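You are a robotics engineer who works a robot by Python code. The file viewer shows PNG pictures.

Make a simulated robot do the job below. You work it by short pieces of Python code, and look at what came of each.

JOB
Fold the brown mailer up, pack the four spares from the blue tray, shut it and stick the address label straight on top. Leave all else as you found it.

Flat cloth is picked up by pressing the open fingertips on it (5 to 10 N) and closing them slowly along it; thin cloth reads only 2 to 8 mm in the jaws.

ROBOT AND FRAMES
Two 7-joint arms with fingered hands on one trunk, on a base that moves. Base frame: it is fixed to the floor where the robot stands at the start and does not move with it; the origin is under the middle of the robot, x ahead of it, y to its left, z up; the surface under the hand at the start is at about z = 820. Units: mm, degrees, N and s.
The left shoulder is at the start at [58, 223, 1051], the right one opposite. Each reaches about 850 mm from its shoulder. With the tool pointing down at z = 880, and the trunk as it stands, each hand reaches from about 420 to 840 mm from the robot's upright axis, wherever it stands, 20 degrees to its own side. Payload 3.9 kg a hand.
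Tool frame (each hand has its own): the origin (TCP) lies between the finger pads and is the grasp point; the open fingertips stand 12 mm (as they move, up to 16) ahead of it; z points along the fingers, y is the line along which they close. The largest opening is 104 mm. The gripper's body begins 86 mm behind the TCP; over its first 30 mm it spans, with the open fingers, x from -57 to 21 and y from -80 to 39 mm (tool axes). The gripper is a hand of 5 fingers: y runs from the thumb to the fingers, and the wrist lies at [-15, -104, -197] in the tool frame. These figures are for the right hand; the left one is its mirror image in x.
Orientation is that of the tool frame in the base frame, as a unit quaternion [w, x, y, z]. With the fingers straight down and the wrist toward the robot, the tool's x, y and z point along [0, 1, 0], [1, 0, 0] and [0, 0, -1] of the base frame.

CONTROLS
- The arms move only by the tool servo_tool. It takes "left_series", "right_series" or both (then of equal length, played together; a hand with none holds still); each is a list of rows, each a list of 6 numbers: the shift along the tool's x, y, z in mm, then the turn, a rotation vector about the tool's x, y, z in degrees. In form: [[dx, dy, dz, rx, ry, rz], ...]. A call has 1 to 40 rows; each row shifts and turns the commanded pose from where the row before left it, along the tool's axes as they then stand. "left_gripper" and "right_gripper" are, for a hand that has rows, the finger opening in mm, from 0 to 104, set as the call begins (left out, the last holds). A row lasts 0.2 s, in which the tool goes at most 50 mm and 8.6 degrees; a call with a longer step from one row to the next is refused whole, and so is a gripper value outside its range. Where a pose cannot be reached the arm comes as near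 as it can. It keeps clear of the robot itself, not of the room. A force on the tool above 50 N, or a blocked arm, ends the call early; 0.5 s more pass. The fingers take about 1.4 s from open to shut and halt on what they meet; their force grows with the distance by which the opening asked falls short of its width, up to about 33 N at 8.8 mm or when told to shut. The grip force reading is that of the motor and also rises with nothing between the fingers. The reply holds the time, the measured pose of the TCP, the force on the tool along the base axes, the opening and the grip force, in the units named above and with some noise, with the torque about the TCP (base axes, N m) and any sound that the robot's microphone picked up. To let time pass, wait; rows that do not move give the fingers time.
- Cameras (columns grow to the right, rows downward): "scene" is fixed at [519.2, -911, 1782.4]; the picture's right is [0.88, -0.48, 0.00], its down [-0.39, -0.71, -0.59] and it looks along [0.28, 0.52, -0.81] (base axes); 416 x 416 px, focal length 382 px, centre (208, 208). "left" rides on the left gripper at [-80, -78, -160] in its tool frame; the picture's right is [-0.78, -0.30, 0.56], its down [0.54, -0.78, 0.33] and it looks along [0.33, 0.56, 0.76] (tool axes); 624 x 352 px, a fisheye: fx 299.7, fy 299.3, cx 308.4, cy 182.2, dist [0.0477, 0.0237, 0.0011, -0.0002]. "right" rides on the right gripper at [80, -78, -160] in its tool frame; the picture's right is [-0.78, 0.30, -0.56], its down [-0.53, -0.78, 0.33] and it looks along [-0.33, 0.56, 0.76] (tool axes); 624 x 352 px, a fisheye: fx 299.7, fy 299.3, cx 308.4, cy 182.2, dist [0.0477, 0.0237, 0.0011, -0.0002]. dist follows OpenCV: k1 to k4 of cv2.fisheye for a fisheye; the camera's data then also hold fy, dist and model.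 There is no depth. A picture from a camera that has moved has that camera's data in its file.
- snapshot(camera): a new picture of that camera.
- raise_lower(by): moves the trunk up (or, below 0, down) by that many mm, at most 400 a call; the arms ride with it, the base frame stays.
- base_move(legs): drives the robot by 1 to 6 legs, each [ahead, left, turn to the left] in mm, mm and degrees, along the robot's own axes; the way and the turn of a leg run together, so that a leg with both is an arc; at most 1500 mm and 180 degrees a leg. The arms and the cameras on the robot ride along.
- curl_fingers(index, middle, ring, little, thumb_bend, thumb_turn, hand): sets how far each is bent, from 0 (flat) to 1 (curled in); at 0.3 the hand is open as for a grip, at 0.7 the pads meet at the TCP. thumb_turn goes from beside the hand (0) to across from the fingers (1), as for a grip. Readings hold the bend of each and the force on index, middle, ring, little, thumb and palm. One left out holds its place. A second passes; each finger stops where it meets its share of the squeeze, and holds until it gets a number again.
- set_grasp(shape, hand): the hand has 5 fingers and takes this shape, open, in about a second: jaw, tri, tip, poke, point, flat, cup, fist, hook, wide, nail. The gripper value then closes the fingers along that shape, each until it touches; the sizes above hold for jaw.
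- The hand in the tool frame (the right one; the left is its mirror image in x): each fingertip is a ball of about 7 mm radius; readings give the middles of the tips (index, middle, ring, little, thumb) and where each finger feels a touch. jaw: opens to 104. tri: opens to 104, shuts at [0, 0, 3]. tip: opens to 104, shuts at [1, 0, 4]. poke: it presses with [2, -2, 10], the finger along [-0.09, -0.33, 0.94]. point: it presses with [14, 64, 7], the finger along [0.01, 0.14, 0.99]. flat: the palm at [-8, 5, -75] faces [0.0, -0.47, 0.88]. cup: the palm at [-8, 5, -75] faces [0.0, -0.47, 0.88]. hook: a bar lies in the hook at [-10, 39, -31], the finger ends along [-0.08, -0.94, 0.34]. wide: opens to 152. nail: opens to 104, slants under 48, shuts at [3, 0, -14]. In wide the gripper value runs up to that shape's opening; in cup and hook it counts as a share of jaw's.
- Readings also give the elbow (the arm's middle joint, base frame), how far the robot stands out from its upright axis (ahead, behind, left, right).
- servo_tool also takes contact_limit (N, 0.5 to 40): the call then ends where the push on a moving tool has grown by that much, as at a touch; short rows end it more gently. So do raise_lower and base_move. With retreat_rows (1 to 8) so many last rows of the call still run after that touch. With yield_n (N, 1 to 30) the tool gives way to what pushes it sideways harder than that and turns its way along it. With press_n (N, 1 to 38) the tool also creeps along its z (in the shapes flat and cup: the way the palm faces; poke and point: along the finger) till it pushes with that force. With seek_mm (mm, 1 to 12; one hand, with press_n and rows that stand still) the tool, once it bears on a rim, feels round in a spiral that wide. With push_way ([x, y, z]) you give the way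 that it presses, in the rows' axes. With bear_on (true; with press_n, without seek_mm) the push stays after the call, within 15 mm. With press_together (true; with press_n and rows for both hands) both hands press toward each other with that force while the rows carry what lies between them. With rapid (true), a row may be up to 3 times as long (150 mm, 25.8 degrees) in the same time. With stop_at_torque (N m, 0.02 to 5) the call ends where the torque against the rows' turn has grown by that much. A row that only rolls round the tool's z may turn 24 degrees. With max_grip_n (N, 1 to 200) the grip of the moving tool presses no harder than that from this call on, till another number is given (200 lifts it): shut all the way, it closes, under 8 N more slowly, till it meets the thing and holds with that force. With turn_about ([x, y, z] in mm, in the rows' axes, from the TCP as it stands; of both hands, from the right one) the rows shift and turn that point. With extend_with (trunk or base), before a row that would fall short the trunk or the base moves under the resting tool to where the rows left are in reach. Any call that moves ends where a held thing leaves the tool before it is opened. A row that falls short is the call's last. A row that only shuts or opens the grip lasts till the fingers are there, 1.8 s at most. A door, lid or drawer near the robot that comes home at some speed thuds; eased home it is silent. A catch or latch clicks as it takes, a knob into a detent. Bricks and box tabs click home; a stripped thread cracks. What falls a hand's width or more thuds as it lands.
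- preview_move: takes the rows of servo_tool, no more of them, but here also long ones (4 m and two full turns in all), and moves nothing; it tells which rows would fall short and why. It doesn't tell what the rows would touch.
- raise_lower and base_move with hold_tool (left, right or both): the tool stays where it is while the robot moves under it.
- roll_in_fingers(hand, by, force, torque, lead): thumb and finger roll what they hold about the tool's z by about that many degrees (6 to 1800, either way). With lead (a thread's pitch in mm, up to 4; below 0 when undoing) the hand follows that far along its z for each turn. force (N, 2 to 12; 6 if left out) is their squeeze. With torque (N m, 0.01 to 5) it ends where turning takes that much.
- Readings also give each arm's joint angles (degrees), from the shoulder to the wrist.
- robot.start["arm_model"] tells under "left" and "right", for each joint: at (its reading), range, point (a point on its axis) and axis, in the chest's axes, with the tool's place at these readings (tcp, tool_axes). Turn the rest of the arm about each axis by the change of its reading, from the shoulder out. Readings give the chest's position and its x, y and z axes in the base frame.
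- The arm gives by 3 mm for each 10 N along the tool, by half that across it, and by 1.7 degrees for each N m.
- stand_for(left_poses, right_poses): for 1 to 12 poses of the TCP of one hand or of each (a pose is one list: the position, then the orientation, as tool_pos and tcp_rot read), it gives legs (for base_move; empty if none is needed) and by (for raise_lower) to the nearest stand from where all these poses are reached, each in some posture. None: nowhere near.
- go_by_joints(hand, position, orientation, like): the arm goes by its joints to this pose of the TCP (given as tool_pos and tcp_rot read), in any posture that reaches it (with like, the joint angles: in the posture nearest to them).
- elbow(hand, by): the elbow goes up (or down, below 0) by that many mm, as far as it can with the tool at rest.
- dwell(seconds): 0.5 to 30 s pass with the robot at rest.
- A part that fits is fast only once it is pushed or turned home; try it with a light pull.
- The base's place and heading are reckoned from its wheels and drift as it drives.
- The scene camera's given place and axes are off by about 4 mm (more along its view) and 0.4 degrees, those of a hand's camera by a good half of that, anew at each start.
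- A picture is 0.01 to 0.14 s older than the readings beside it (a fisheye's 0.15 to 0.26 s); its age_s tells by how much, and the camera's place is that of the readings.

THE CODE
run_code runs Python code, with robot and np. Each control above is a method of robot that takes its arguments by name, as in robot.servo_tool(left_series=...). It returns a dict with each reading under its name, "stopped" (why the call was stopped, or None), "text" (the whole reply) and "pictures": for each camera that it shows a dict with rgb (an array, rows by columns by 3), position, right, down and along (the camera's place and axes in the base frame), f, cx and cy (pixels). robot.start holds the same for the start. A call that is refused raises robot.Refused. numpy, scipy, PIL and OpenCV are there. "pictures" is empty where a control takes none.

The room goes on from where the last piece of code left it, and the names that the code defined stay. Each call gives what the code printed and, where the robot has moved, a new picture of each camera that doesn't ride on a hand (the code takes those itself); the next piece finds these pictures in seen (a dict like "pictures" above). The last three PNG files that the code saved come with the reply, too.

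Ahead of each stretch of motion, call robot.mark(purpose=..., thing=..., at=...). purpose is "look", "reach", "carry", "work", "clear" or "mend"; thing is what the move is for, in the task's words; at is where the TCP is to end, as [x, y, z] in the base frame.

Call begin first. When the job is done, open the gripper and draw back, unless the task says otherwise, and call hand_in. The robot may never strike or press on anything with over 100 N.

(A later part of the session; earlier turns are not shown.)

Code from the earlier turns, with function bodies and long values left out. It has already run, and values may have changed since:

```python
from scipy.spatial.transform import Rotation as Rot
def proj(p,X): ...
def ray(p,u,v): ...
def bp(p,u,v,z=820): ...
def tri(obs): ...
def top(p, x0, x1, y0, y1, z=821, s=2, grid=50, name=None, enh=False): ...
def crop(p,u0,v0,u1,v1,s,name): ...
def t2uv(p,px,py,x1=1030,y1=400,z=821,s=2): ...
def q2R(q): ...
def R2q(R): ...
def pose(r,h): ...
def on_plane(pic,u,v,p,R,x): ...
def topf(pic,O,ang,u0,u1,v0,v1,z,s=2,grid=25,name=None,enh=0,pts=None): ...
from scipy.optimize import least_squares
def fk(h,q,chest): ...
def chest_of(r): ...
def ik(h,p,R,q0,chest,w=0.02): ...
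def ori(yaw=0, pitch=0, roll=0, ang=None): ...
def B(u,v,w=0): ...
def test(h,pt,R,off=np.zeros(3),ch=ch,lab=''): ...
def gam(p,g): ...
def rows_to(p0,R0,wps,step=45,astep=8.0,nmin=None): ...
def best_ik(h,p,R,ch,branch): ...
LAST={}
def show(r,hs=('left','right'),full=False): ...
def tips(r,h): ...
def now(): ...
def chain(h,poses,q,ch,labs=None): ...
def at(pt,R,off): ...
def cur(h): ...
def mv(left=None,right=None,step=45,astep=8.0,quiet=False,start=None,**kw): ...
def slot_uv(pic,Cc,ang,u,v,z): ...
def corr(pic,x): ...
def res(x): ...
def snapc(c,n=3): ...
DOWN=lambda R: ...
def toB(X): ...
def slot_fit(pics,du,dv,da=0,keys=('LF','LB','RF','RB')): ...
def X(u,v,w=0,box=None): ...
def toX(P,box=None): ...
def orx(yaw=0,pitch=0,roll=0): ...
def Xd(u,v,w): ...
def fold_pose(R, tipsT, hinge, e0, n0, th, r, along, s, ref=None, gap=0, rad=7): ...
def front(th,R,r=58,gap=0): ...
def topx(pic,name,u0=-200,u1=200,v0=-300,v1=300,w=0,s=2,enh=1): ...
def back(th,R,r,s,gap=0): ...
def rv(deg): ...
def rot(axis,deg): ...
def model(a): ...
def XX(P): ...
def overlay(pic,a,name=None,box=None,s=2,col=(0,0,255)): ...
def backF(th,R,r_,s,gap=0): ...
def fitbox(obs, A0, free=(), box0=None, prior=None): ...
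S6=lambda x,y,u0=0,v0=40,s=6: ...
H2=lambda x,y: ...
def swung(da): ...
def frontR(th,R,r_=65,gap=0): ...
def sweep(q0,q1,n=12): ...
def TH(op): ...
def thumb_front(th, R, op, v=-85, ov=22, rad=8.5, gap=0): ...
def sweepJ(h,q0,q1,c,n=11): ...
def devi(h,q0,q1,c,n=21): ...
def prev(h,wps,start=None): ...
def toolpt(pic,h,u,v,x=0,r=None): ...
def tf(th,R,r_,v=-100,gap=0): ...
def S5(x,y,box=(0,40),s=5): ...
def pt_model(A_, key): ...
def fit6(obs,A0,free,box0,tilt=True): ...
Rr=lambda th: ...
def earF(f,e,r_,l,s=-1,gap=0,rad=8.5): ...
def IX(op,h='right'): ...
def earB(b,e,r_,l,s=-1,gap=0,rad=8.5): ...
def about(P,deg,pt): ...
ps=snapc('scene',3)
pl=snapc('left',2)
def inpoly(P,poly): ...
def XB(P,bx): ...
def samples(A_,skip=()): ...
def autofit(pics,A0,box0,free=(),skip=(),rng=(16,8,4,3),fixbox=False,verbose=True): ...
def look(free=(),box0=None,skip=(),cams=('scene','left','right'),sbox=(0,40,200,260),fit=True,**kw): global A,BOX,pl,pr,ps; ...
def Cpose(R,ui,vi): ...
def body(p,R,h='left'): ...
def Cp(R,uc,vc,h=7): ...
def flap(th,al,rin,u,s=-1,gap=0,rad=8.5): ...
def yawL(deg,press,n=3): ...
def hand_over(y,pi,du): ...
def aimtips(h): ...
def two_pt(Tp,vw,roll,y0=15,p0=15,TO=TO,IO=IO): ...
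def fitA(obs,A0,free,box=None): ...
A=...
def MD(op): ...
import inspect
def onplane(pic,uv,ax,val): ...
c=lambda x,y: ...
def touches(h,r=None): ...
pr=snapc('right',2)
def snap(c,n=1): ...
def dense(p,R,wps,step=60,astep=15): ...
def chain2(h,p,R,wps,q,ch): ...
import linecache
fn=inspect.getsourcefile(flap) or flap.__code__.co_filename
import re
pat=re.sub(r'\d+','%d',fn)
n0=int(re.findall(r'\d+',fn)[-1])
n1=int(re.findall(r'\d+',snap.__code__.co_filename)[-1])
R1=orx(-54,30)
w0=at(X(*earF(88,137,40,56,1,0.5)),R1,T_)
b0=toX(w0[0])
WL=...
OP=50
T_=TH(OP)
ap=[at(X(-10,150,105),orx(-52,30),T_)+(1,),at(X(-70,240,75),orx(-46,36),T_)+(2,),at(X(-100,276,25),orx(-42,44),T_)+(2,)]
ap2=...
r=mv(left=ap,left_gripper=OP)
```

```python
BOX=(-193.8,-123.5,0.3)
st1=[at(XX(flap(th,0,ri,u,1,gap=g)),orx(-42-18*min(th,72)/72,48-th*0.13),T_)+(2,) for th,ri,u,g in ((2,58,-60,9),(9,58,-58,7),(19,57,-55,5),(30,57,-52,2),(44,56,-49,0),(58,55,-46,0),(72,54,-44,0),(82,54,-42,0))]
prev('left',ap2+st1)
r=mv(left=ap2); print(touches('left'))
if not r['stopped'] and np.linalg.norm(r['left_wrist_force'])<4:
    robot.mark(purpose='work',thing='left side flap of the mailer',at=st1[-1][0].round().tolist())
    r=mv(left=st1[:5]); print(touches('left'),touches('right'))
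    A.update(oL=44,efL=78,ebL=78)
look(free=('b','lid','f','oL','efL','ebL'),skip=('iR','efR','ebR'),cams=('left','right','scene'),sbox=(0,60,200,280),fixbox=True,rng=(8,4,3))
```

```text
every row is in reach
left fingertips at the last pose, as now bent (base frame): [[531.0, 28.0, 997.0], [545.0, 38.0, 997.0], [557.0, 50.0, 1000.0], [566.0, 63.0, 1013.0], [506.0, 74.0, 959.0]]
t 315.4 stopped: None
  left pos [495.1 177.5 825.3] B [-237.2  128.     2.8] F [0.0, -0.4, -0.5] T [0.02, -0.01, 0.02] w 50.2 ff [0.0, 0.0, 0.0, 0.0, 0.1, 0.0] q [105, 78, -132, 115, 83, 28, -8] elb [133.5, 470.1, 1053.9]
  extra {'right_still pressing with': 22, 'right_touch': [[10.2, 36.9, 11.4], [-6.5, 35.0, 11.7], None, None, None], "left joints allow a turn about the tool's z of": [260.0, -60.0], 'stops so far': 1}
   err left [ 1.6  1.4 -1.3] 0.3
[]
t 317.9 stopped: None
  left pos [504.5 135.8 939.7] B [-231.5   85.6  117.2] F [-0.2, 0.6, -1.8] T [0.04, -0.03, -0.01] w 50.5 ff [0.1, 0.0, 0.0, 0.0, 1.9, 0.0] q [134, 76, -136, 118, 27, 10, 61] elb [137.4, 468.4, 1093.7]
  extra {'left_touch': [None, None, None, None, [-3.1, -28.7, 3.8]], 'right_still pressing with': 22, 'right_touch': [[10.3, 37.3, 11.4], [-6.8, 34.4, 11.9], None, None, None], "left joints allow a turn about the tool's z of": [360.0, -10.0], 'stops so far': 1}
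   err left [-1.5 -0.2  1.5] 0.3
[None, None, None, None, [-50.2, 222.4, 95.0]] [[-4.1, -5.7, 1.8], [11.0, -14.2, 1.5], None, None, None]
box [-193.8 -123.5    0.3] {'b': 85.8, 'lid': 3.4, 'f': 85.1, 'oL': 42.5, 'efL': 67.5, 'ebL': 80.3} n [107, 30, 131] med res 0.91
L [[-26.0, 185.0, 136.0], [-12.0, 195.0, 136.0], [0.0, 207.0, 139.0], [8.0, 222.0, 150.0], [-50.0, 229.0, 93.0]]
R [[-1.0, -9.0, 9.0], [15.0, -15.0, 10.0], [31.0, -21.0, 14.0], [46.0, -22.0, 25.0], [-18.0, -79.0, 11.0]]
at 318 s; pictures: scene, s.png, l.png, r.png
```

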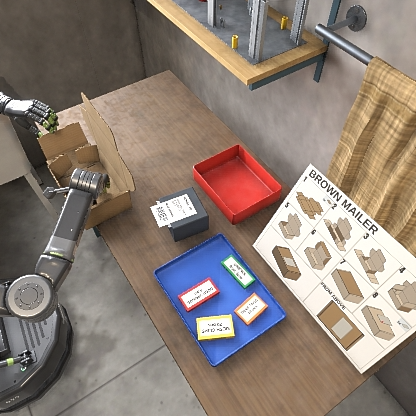

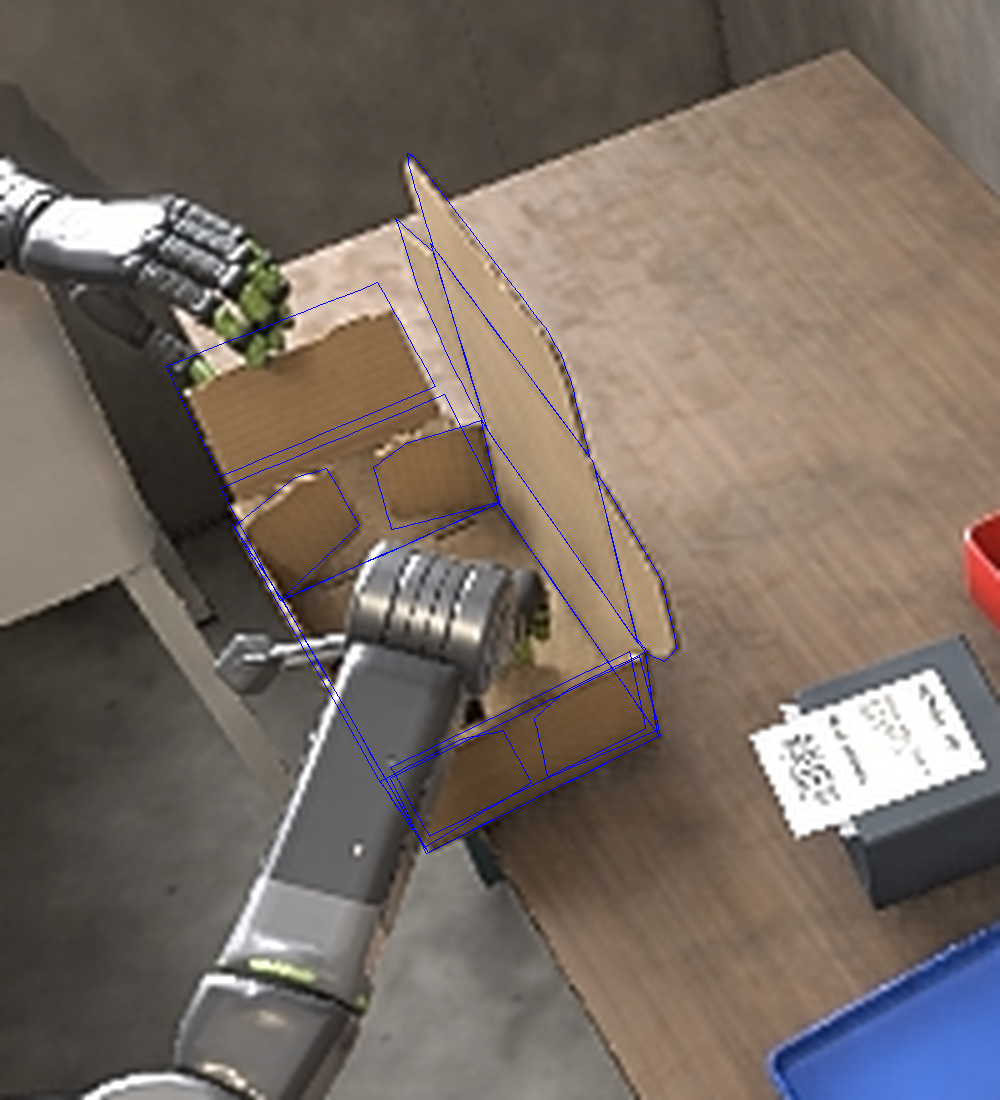

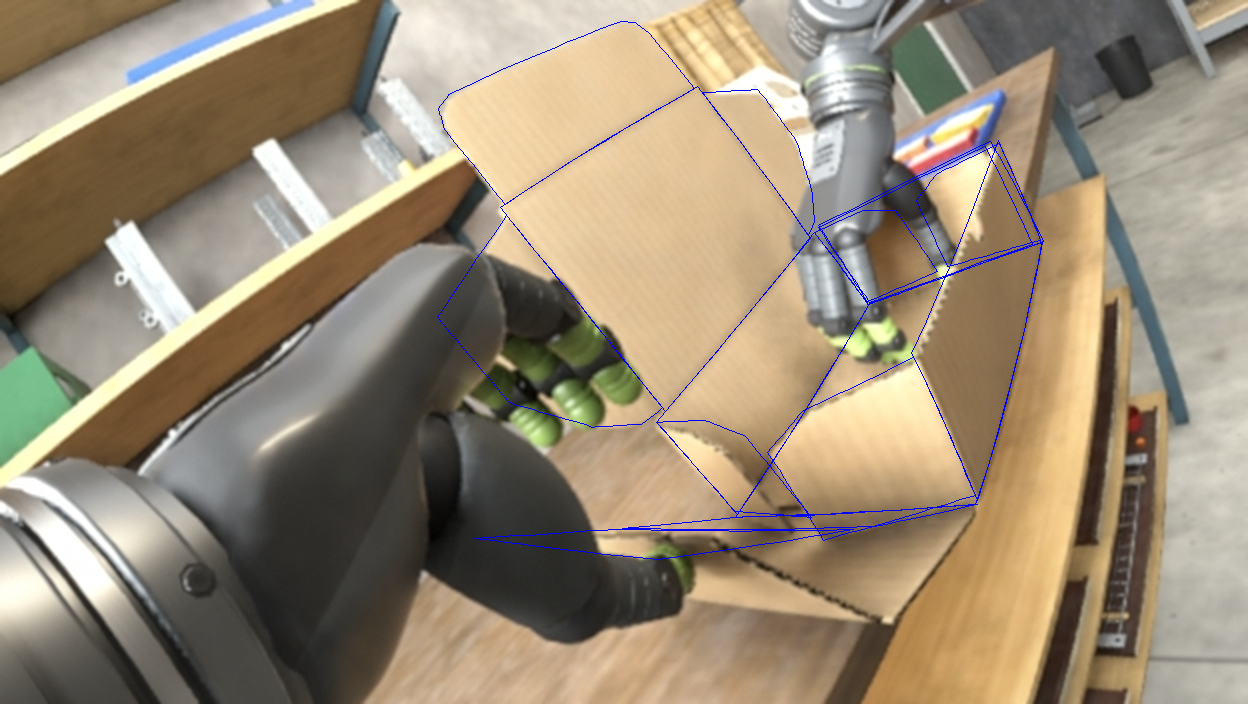

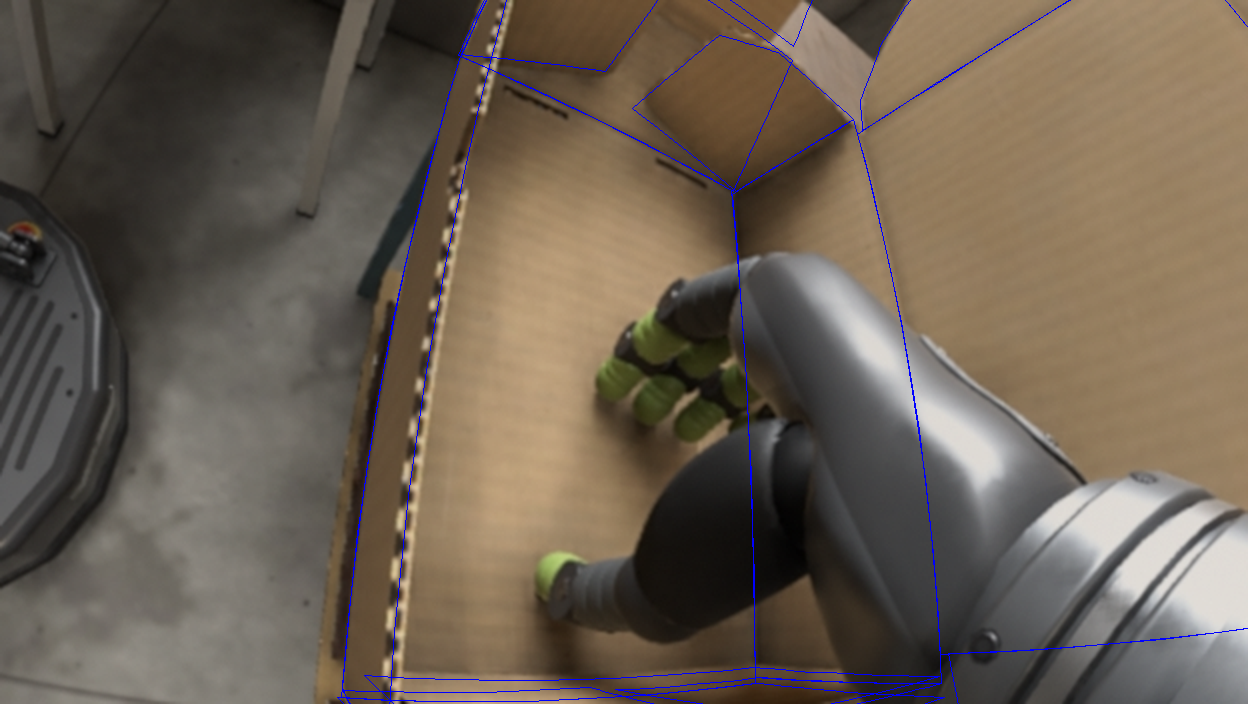

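```python
A.update(oL=24,iL=42,efL=68,ebL=70,b=85.5,f=85,lid=3.4)
BOX,A=autofit([ps,pl,pr],A,BOX,free=('oL','iL','efL','ebL','b','f','lid'),skip=('iR','efR','ebR'),fixbox=True,rng=(10,6,4,3))
overlay(ps,A,'s.png',(20,100,140,220),9); overlay(pl,A,'l.png',(250,150,560,340),4); overlay(pr,A,'r.png',(200,0,480,150),4)
M=model(A); print(M['oL'].round(),M['iL'].round(),M['efL'].round(),M['ebL'].round())
```

```text
box [-1.938e+02 -1.235e+02  1.000e-01] {'oL': 17.3, 'iL': 55.5, 'efL': 69.7, 'ebL': 69.3, 'b': 86.9, 'f': 85.3, 'lid': 1.8} n [138, 114, 32] med res 0.67
[[-78. 119.   0.]
 [-78. 195.  24.]
 [ 78. 195.  24.]
 [ 78. 119.   0.]] [[-75. 200.  29.]
 [-72. 223. 101.]
 [ 72. 223. 101.]
 [ 75. 200.  29.]] [[-77. 117.   3.]
 [ -9. 142.   9.]
 [-14. 142.  65.]
 [-37. 134.  77.]
 [-83. 117.  77.]] [[ 77. 116.   3.]
 [  9. 142.   7.]
 [ 13. 142.  64.]
 [ 35. 134.  75.]
 [ 81. 116.  77.]]
at 318 s; pictures: s.png, l.png, r.png
```

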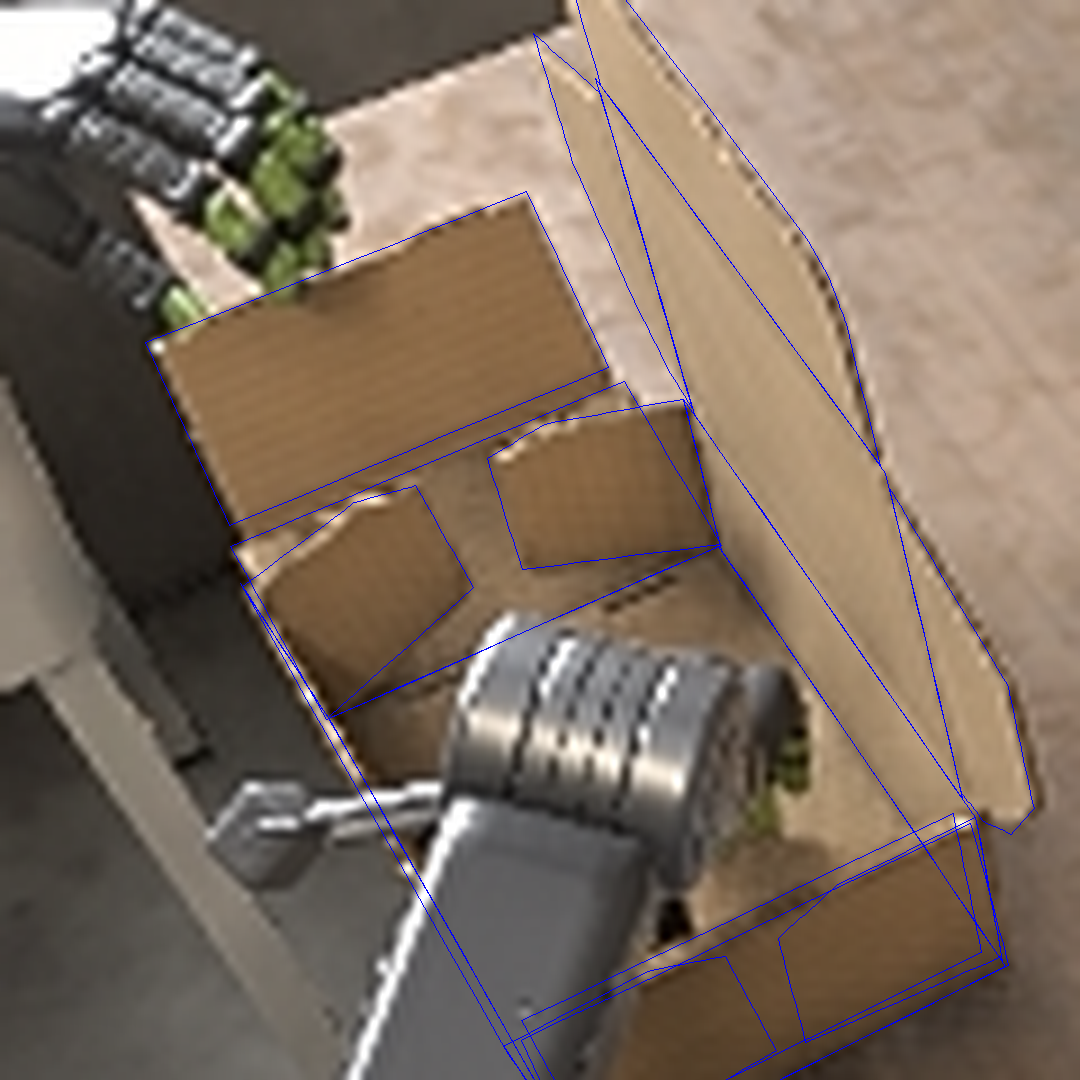

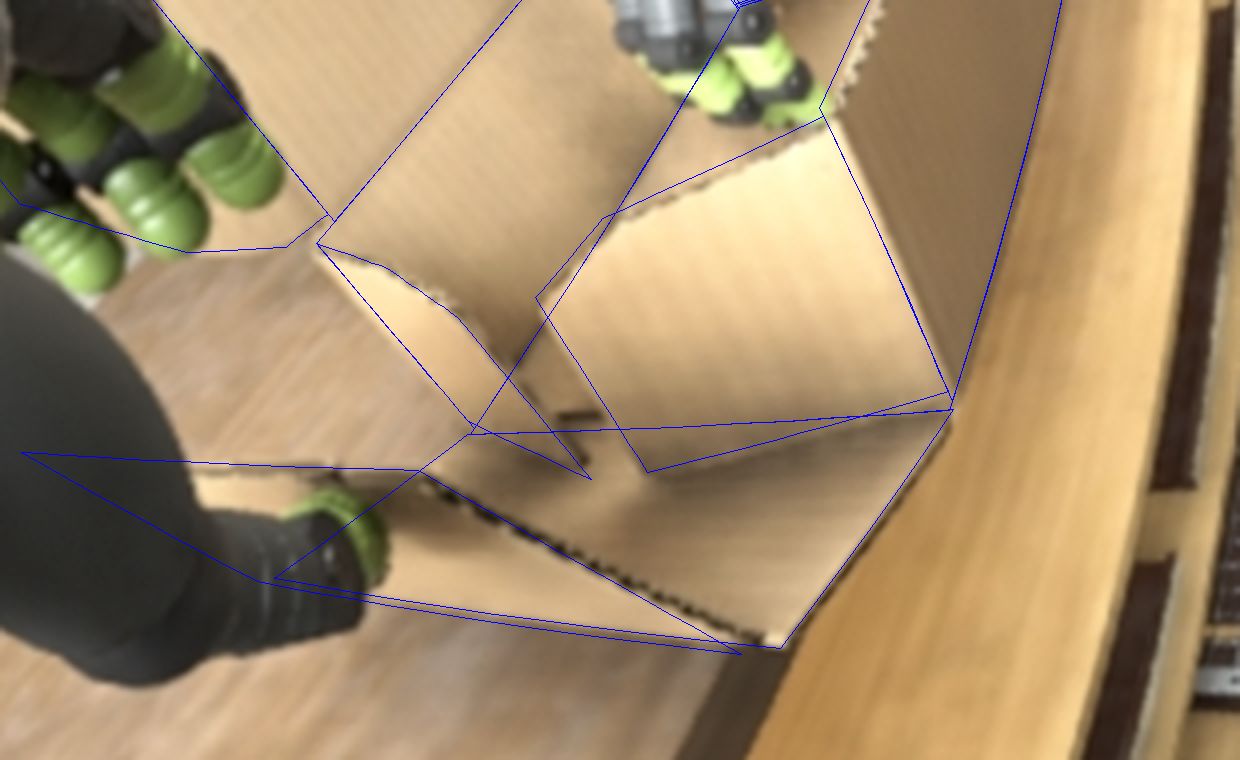

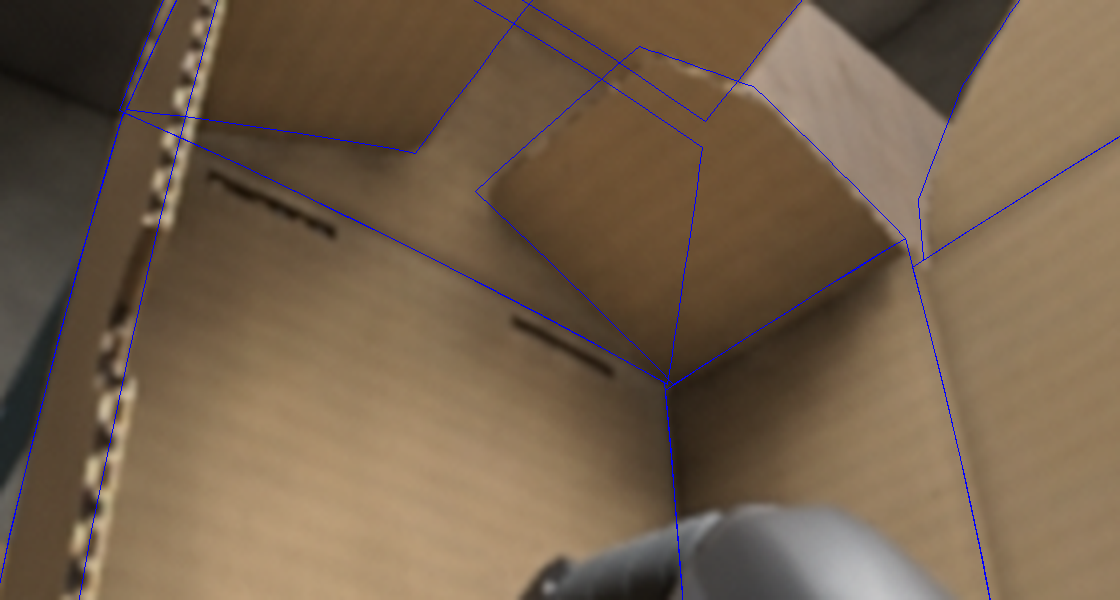

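```python
import ast
def cmd(h):
    t=robot.preview_move(**{h+'_series':[[0.]*6]})['text']
    l=[x for x in t.split('\n') if 'fingertips at the last pose' in x][0]; P=np.array(ast.literal_eval(l.split(': ',1)[1]))
    F=np.array(LAST['r'][h+'_fingertips']); p,R=cur(h)
    def f(x): return np.r_[((p+x[:3]+F@(Rot.from_rotvec(np.radians(x[3:])).as_matrix()@R).T)-P).ravel(),x[3:]*0.5]
    x=least_squares(f,np.zeros(6)).x; print('cmd offset',h,x.round(1))
    return p+x[:3],Rot.from_rotvec(np.radians(x[3:])).as_matrix()@R
BOX=(-193.8,-123.5,0.2)
sR=cmd('right')
T104=np.array([0,-60,2.]); Rk=orx(90,20)
WR=[(sR[0],sR[1],5),(sR[0]+[0,0,24],sR[1],1),at(X(-12,-25,42),orx(82,14),T104)+(2,),at(X(-10.5,40,48),Rk,T104)+(2,),at(X(-10.5,48,40),Rk,T104)+(1,),at(X(-10.5,48,14),Rk,T104)+(3,)]
WL=[at(XX(flap(13,45,66,-50,1,gap=1)),orx(-53,42),T_)+(2,),at(XX(flap(9,32,60,-50,1,gap=6)),orx(-53,42),T_)+(2,),at(XX(flap(8,26,55,-50,1,gap=8)),orx(-53,42),T_)+(1,)]
prev('right',WR,start=sR); prev('left',WL)
chain2('left',*cur('left'),WL,np.array(LAST['r']['left_joint angles']),chest_of(LAST['r']))
chain2('right',*cur('right'),WR[2:],np.array(LAST['r']['right_joint angles']),chest_of(LAST['r']))
F104=np.array([[6,59,3],[-11,59,4],[-28,60,0],[-43,57,-19],[0,-60,2.]])
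for w in WR[2:]: print(toX(w[0]+F104@w[1].T).round().tolist())
```

```text
cmd offset right [ -2.   -3.9 -16.5  -2.2   0.5  -0.6]
every row is in reach
right fingertips at the last pose, as now bent (base frame): [[530.0, 66.0, 868.0], [547.0, 68.0, 868.0], [564.0, 68.0, 871.0], [578.0, 68.0, 883.0], [543.0, 0.0, 844.0]]
every row is in reach
left fingertips at the last pose, as now bent (base frame): [[517.0, 144.0, 894.0], [529.0, 156.0, 893.0], [540.0, 169.0, 896.0], [547.0, 184.0, 908.0], [489.0, 185.0, 851.0]]
0 [504. 154. 918.] [ 131   77 -137  115   26   13   60] 0.0 0.0 elb [ 128.  471. 1086.] wr [374. 319. 995.]
1 [503. 167. 889.] [ 124   78 -135  113   30   17   53] 0.0 0.0 elb [ 126.  472. 1073.] wr [373. 332. 965.]
2 [503. 168. 876.] [ 119   78 -132  112   33   17   48] 0.0 0.0 elb [ 129.  472. 1068.] wr [373. 333. 952.]
0 [554. -38. 881.] [ 82  20 -62  75 101 -66 -42] 0.0 0.0 elb [ 350. -390.  971.] wr [ 562. -187. 1047.]
1 [541.  25. 893.] [ 82  12 -60  68 105 -67 -51] 0.0 0.0 elb [ 360. -341.  966.] wr [ 572. -138. 1043.]
2 [541.  33. 885.] [ 81  11 -60  67 105 -67 -51] 0.0 0.0 elb [ 360. -336.  962.] wr [ 571. -130. 1035.]
3 [541.  33. 859.] [ 79  11 -61  66 104 -65 -53] 0.0 0.0 elb [ 356. -335.  949.] wr [ 571. -130. 1009.]
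[[-2.0, 90.0, 70.0], [15.0, 88.0, 69.0], [32.0, 86.0, 73.0], [46.0, 76.0, 91.0], [-12.0, -25.0, 42.0]]
[[-17.0, 152.0, 88.0], [0.0, 153.0, 87.0], [18.0, 152.0, 91.0], [33.0, 143.0, 108.0], [-10.0, 40.0, 48.0]]
[[-16.0, 160.0, 80.0], [1.0, 161.0, 79.0], [18.0, 160.0, 83.0], [33.0, 151.0, 100.0], [-10.0, 48.0, 40.0]]
[[-16.0, 160.0, 54.0], [1.0, 161.0, 53.0], [18.0, 160.0, 57.0], [33.0, 151.0, 74.0], [-10.0, 48.0, 14.0]]
at 318 s; pictures: scene
```

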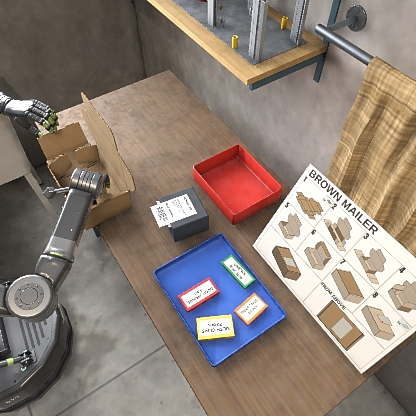

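```python
robot.mark(purpose='mend',thing='left ears of the mailer (they block the side wall)',at=WR[-1][0].round().tolist())
pR,RR=cur('right')
r=mv(left=WL,right=[(sR[0],sR[1],4),(pR+[0,0,8],RR,2)],start={'right':sR})
print(touches('left'),touches('right'))
if not r['stopped']:
    r=mv(right=WR[2:],right_gripper=104)
    print(touches('left'),touches('right'))
A.update(oL=8,iL=28)
look(free=('oL','iL','efL','ebL','b','f','lid'),skip=('iR','efR','ebR'),sbox=(0,60,200,280),rng=(10,6,4,3))
```

```text
t 320.7 stopped: None
  left pos [502.8 166.7 874.1] B [-230.5  116.6   51.6] F [-0.6, 0.1, -0.2] T [-0.02, -0.03, -0.01] w 50.0 ff [0.0, 0.0, 0.0, 0.1, 0.2, 0.0] q [112, 80, -124, 113, 26, 16, 54] elb [124.9, 471.3, 1058.7]
  right pos [ 557.8 -113.2  842.5] B [-200.4 -167.1   20. ] F [-0.1, 0.1, 0.6] T [0.01, 0.03, 0.0] w 55.9 ff [0.1, 0.1, 0.0, 0.1, 0.0, 0.0] q [84, 28, -68, 82, 91, -70, -28] elb [343.1, -427.3, 982.7]
  extra {"left joints allow a turn about the tool's z of": [280.0, -10.0], "right joints allow a turn about the tool's z of": [200.0, -80.0], 'stops so far': 1}
   err left [ 0.3 -0.9 -1.4] 0.5
   err right [ 0.1  0.6 -1.7] 0.9
[] []
t 323.3 stopped: None
  right pos [540.5  30.2 860.4] B [-205.   -22.7   37.9] F [-0.2, 0.2, 0.3] T [0.02, 0.01, 0.0] w 99.9 ff [0.4, 0.1, 0.1, 0.0, 0.0, 0.0] q [79, 12, -61, 68, 104, -65, -52] elb [357.1, -340.7, 947.4]
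  extra {'right_touch': [[6.4, 44.7, -13.7], None, None, None, None], "right joints allow a turn about the tool's z of": [200.0, -50.0], 'stops so far': 1}
   err right [-0.1 -2.9  1.5] 0.2
[] [[-17.4, 138.1, 66.0], None, None, None, None]
box [-192.5 -129.     0.6] {'oL': 5.8, 'iL': 28.7, 'efL': 69.5, 'ebL': 66.9, 'b': 90.1, 'f': 85.5, 'lid': -1.7} n [118, 92, 73] med res 0.6
L [[-24.0, 222.0, 70.0], [-10.0, 231.0, 69.0], [2.0, 243.0, 72.0], [10.0, 258.0, 83.0], [-48.0, 264.0, 27.0]]
R [[-16.0, 163.0, 55.0], [-0.0, 163.0, 54.0], [17.0, 162.0, 57.0], [32.0, 154.0, 76.0], [-11.0, 50.0, 18.0]]
at 323 s; pictures: scene, s.png, l.png, r.png
```

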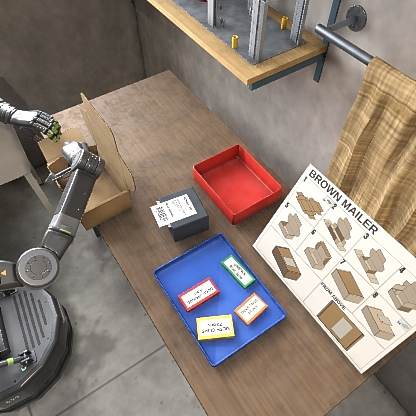

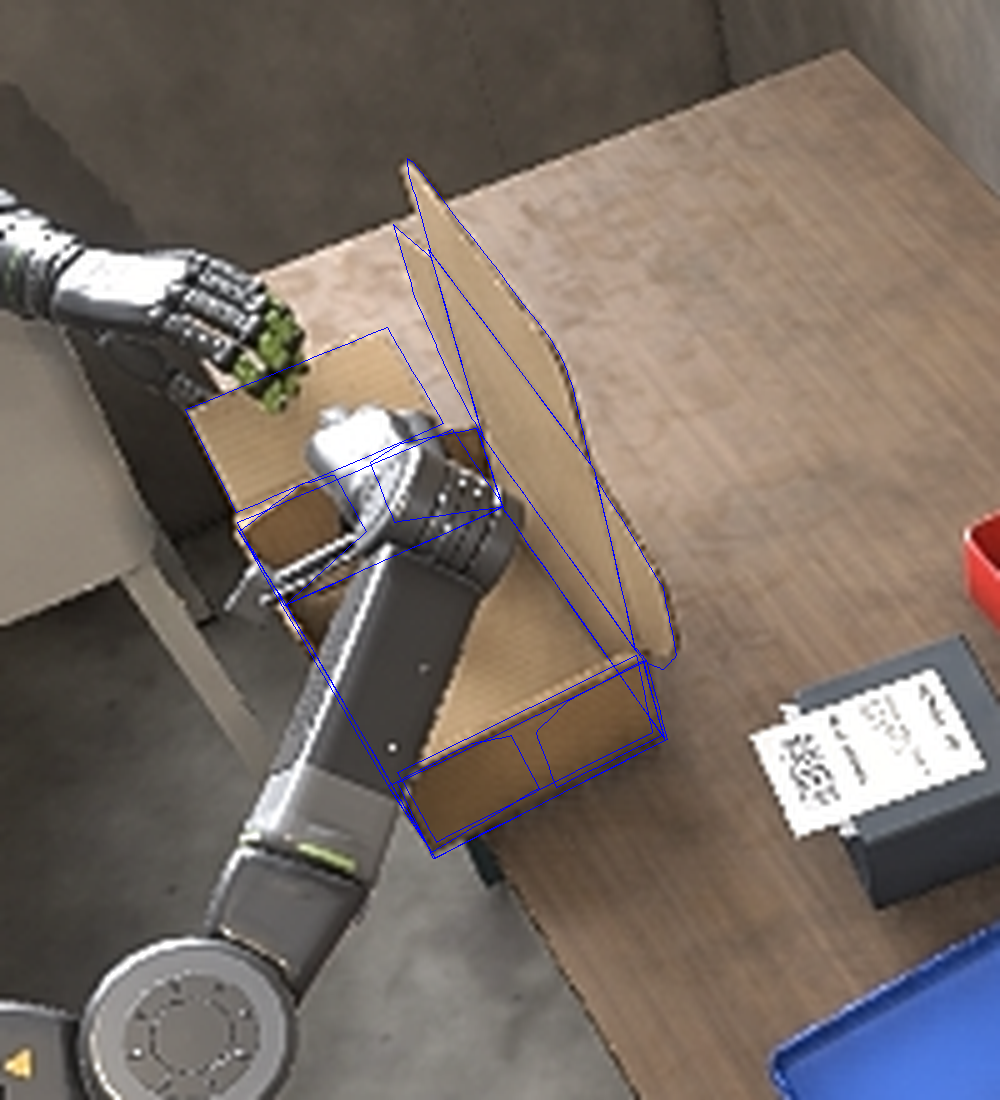

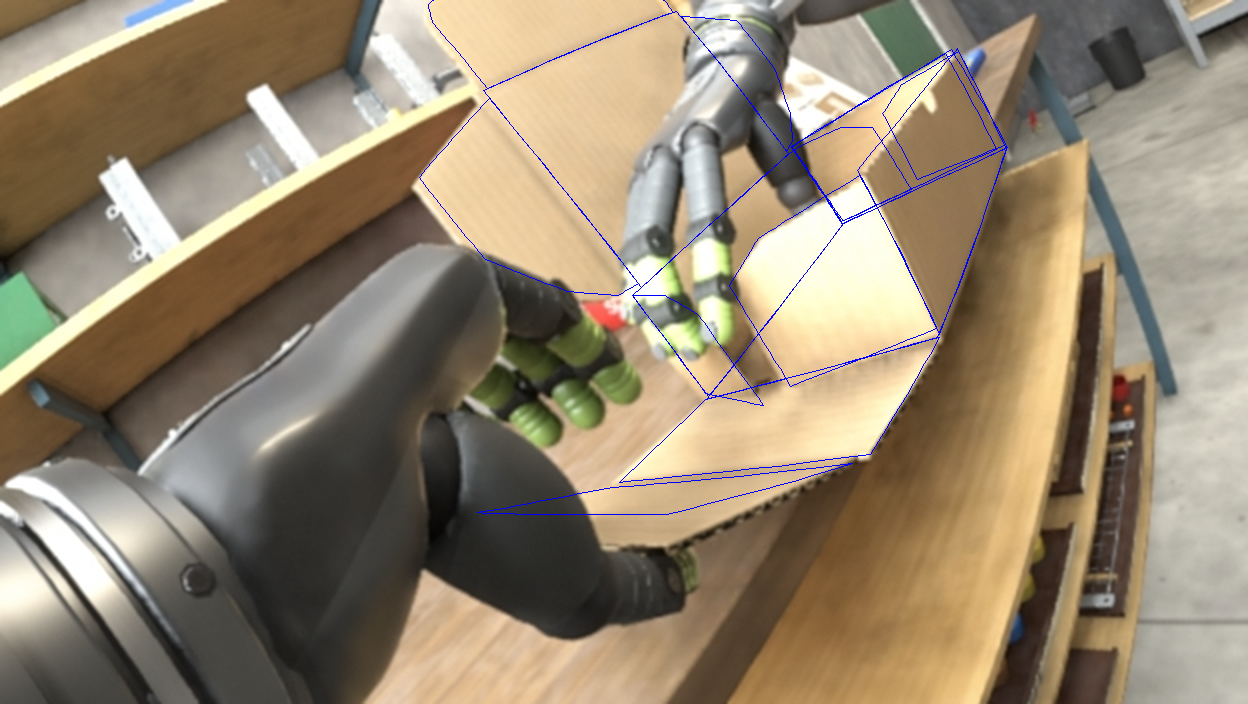

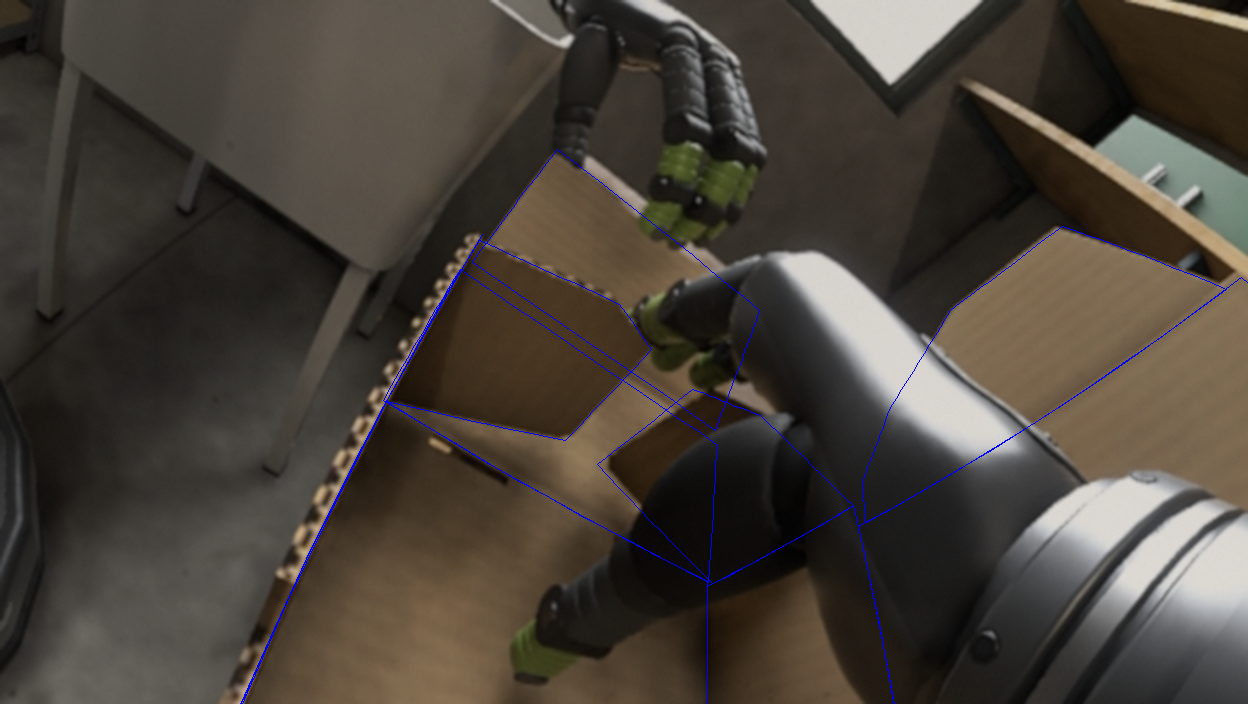

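```python
p,R=cur('right'); d=R.T@(Xd(0,3,-6))
rows=[list(map(float,np.r_[d/2,0,0,0]))]*2+[[0.]*6]*5
r=show(robot.servo_tool(right_series=rows,press_n=16,push_way=DOWN(R),bear_on=True),['right']); print(touches('right'))
if r['right_finger forces'][4]>10:
    r=show(robot.curl_fingers(hand='right',index=0.7,middle=0.7,ring=0.7,little=0.7),['right']); print(r['right_bend'],touches('right'))
    print('R',toX(tips(LAST['r'],'right')).round().tolist())
```

```text
t 325.3 stopped: None
  right pos [539.9  35.2 848.7] B [-205.2  -17.7   26.2] F [0.3, 3.4, 14.1] T [-0.51, -0.16, 0.02] w 99.9 ff [0.7, 0.1, 0.0, 2.2, 10.7, 0.0] q [78, 11, -61, 67, 104, -64, -54] elb [357.1, -336.9, 943.4]
  extra {'left_mean force': [-0.18, 0.25, -0.16], 'right_mean force': [-0.45, 1.32, 15.01], 'right_still pressing with': 16, 'right_touch': [[7.9, 41.4, -28.0], None, None, [-44.8, 39.9, -35.5], [2.4, -65.5, 4.4]], "right joints allow a turn about the tool's z of": [200.0, -50.0], 'stops so far': 1}
[[-19.7, 141.0, 66.4], None, None, [32.9, 136.9, 73.5], [-13.8, 51.1, 0.1]]
t 326.6 stopped: None
  right pos [543.   31.1 850.2] B [-202.4  -22.1   27.7] F [1.5, -3.7, 18.1] T [-1.28, -0.09, 0.07] w 54.1 ff [0.4, 0.0, 0.5, 0.1, 18.2, 0.0] q [79, 11, -62, 67, 103, -65, -53] elb [358.9, -334.2, 947.6]
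  extra {'left_mean force': [-0.23, 0.22, -0.27], 'left_touch': [None, None, None, None, [-4.1, -33.3, -21.4]], 'right_mean force': [0.38, -1.26, 16.02], 'right_touch': [[9.0, 17.1, -36.4], None, [-28.8, 2.1, -1.5], None, [5.0, -66.3, 6.8]], 'stops so far': 1}
[0.65, 0.68, 0.7, 0.47, 0.36, 0.98] [[-18.0, 111.8, 67.6], None, [20.0, 108.4, 30.0], None, [-13.9, 46.2, 0.4]]
R [[-12.0, 118.0, 26.0], [3.0, 117.0, 26.0], [20.0, 115.0, 31.0], [34.0, 139.0, 51.0], [-10.0, 52.0, 8.0]]
at 327 s; pictures: scene
```

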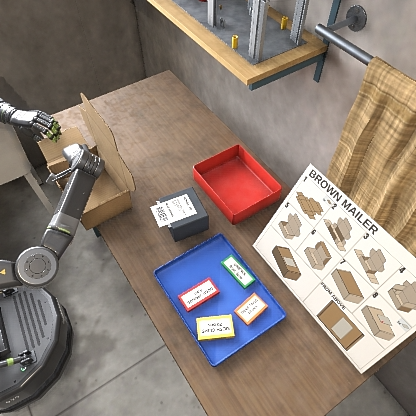

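```python
r=show(robot.curl_fingers(hand='right',index=0.72,middle=0.72,ring=0.72,little=0.72),['right']); print(r['right_bend'],touches('right'))
print('R',toX(tips(LAST['r'],'right')).round().tolist())
p,R=cur('right'); tc=[float(k) for k in r['right_touch'][4]]
r=show(robot.servo_tool(right_series=[[0,0,0,-2.5,0,0]]*4+[[0.]*6]*2,press_n=18,push_way=DOWN(R),bear_on=True,turn_about=tc),['right']); print(touches('right'))
A.update(efL=100,ebL=100)
look(free=('oL','iL','efL','ebL','b','f','lid'),skip=('iR','efR','ebR'),sbox=(0,60,200,280),rng=(10,6,4,3))
```

```text
t 328.8 stopped: None
  right pos [542.9  31.6 849.9] B [-202.5  -21.6   27.4] F [1.3, -3.5, 17.9] T [-1.26, -0.05, 0.1] w 50.5 ff [0.4, 0.0, 0.0, 0.6, 18.2, 0.0] q [79, 11, -62, 67, 103, -65, -53] elb [359.6, -333.8, 949.4]
  extra {'left_mean force': [0.2, 0.37, -0.2], 'left_touch': [None, None, None, None, [-4.5, -33.1, -21.2]], 'right_mean force': [1.35, -4.41, 17.74], 'right_touch': [[8.2, 1.0, 1.1], None, None, [-43.9, 0.8, -15.3], [4.6, -65.6, 7.0]], 'stops so far': 1}
[0.7, 0.72, 0.7, 0.71, 0.36, 1.0] [[-17.0, 108.8, 26.6], None, None, [34.9, 103.3, 42.5], [-13.4, 47.4, 0.1]]
R [[-16.0, 115.0, 27.0], [1.0, 110.0, 28.0], [18.0, 115.0, 32.0], [33.0, 108.0, 42.0], [-8.0, 52.0, 9.0]]
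t 330.4 stopped: None
  right pos [543.8  26.2 858.7] B [-202.1  -27.    36.2] F [2.1, -5.4, 19.8] T [-1.33, -0.1, 0.11] w 34.7 ff [0.3, 0.1, 0.1, 0.7, 19.8, 0.1] q [74, 13, -56, 68, 108, -64, -59] elb [346.4, -350.8, 925.8]
  extra {'left_mean force': [0.02, 0.46, -0.19], 'left_touch': [None, None, None, None, [-4.1, -33.1, -20.6]], 'right_mean force': [1.68, -5.49, 20.51], 'right_still pressing with': 18, 'right_touch': [[8.6, -13.3, -6.9], None, None, [-42.1, 0.1, -19.2], [4.2, -64.1, 7.2]], "right joints allow a turn about the tool's z of": [220.0, -50.0], 'stops so far': 1}
[[-17.1, 87.1, 36.0], None, None, [33.5, 93.0, 53.5], [-12.6, 48.8, -0.2]]
box [-192.4 -130.     0.8] {'oL': 5.6, 'iL': 29.2, 'efL': 101.1, 'ebL': 104.1, 'b': 92.0, 'f': 85.3, 'lid': -4.2} n [122, 86, 62] med res 0.57
L [[-24.0, 222.0, 70.0], [-10.0, 232.0, 70.0], [2.0, 244.0, 73.0], [10.0, 259.0, 84.0], [-48.0, 265.0, 27.0]]
R [[-13.0, 94.0, 36.0], [2.0, 106.0, 37.0], [19.0, 104.0, 40.0], [31.0, 98.0, 53.0], [-10.0, 53.0, 9.0]]
at 330 s; pictures: scene, s.png, l.png, r.png
```

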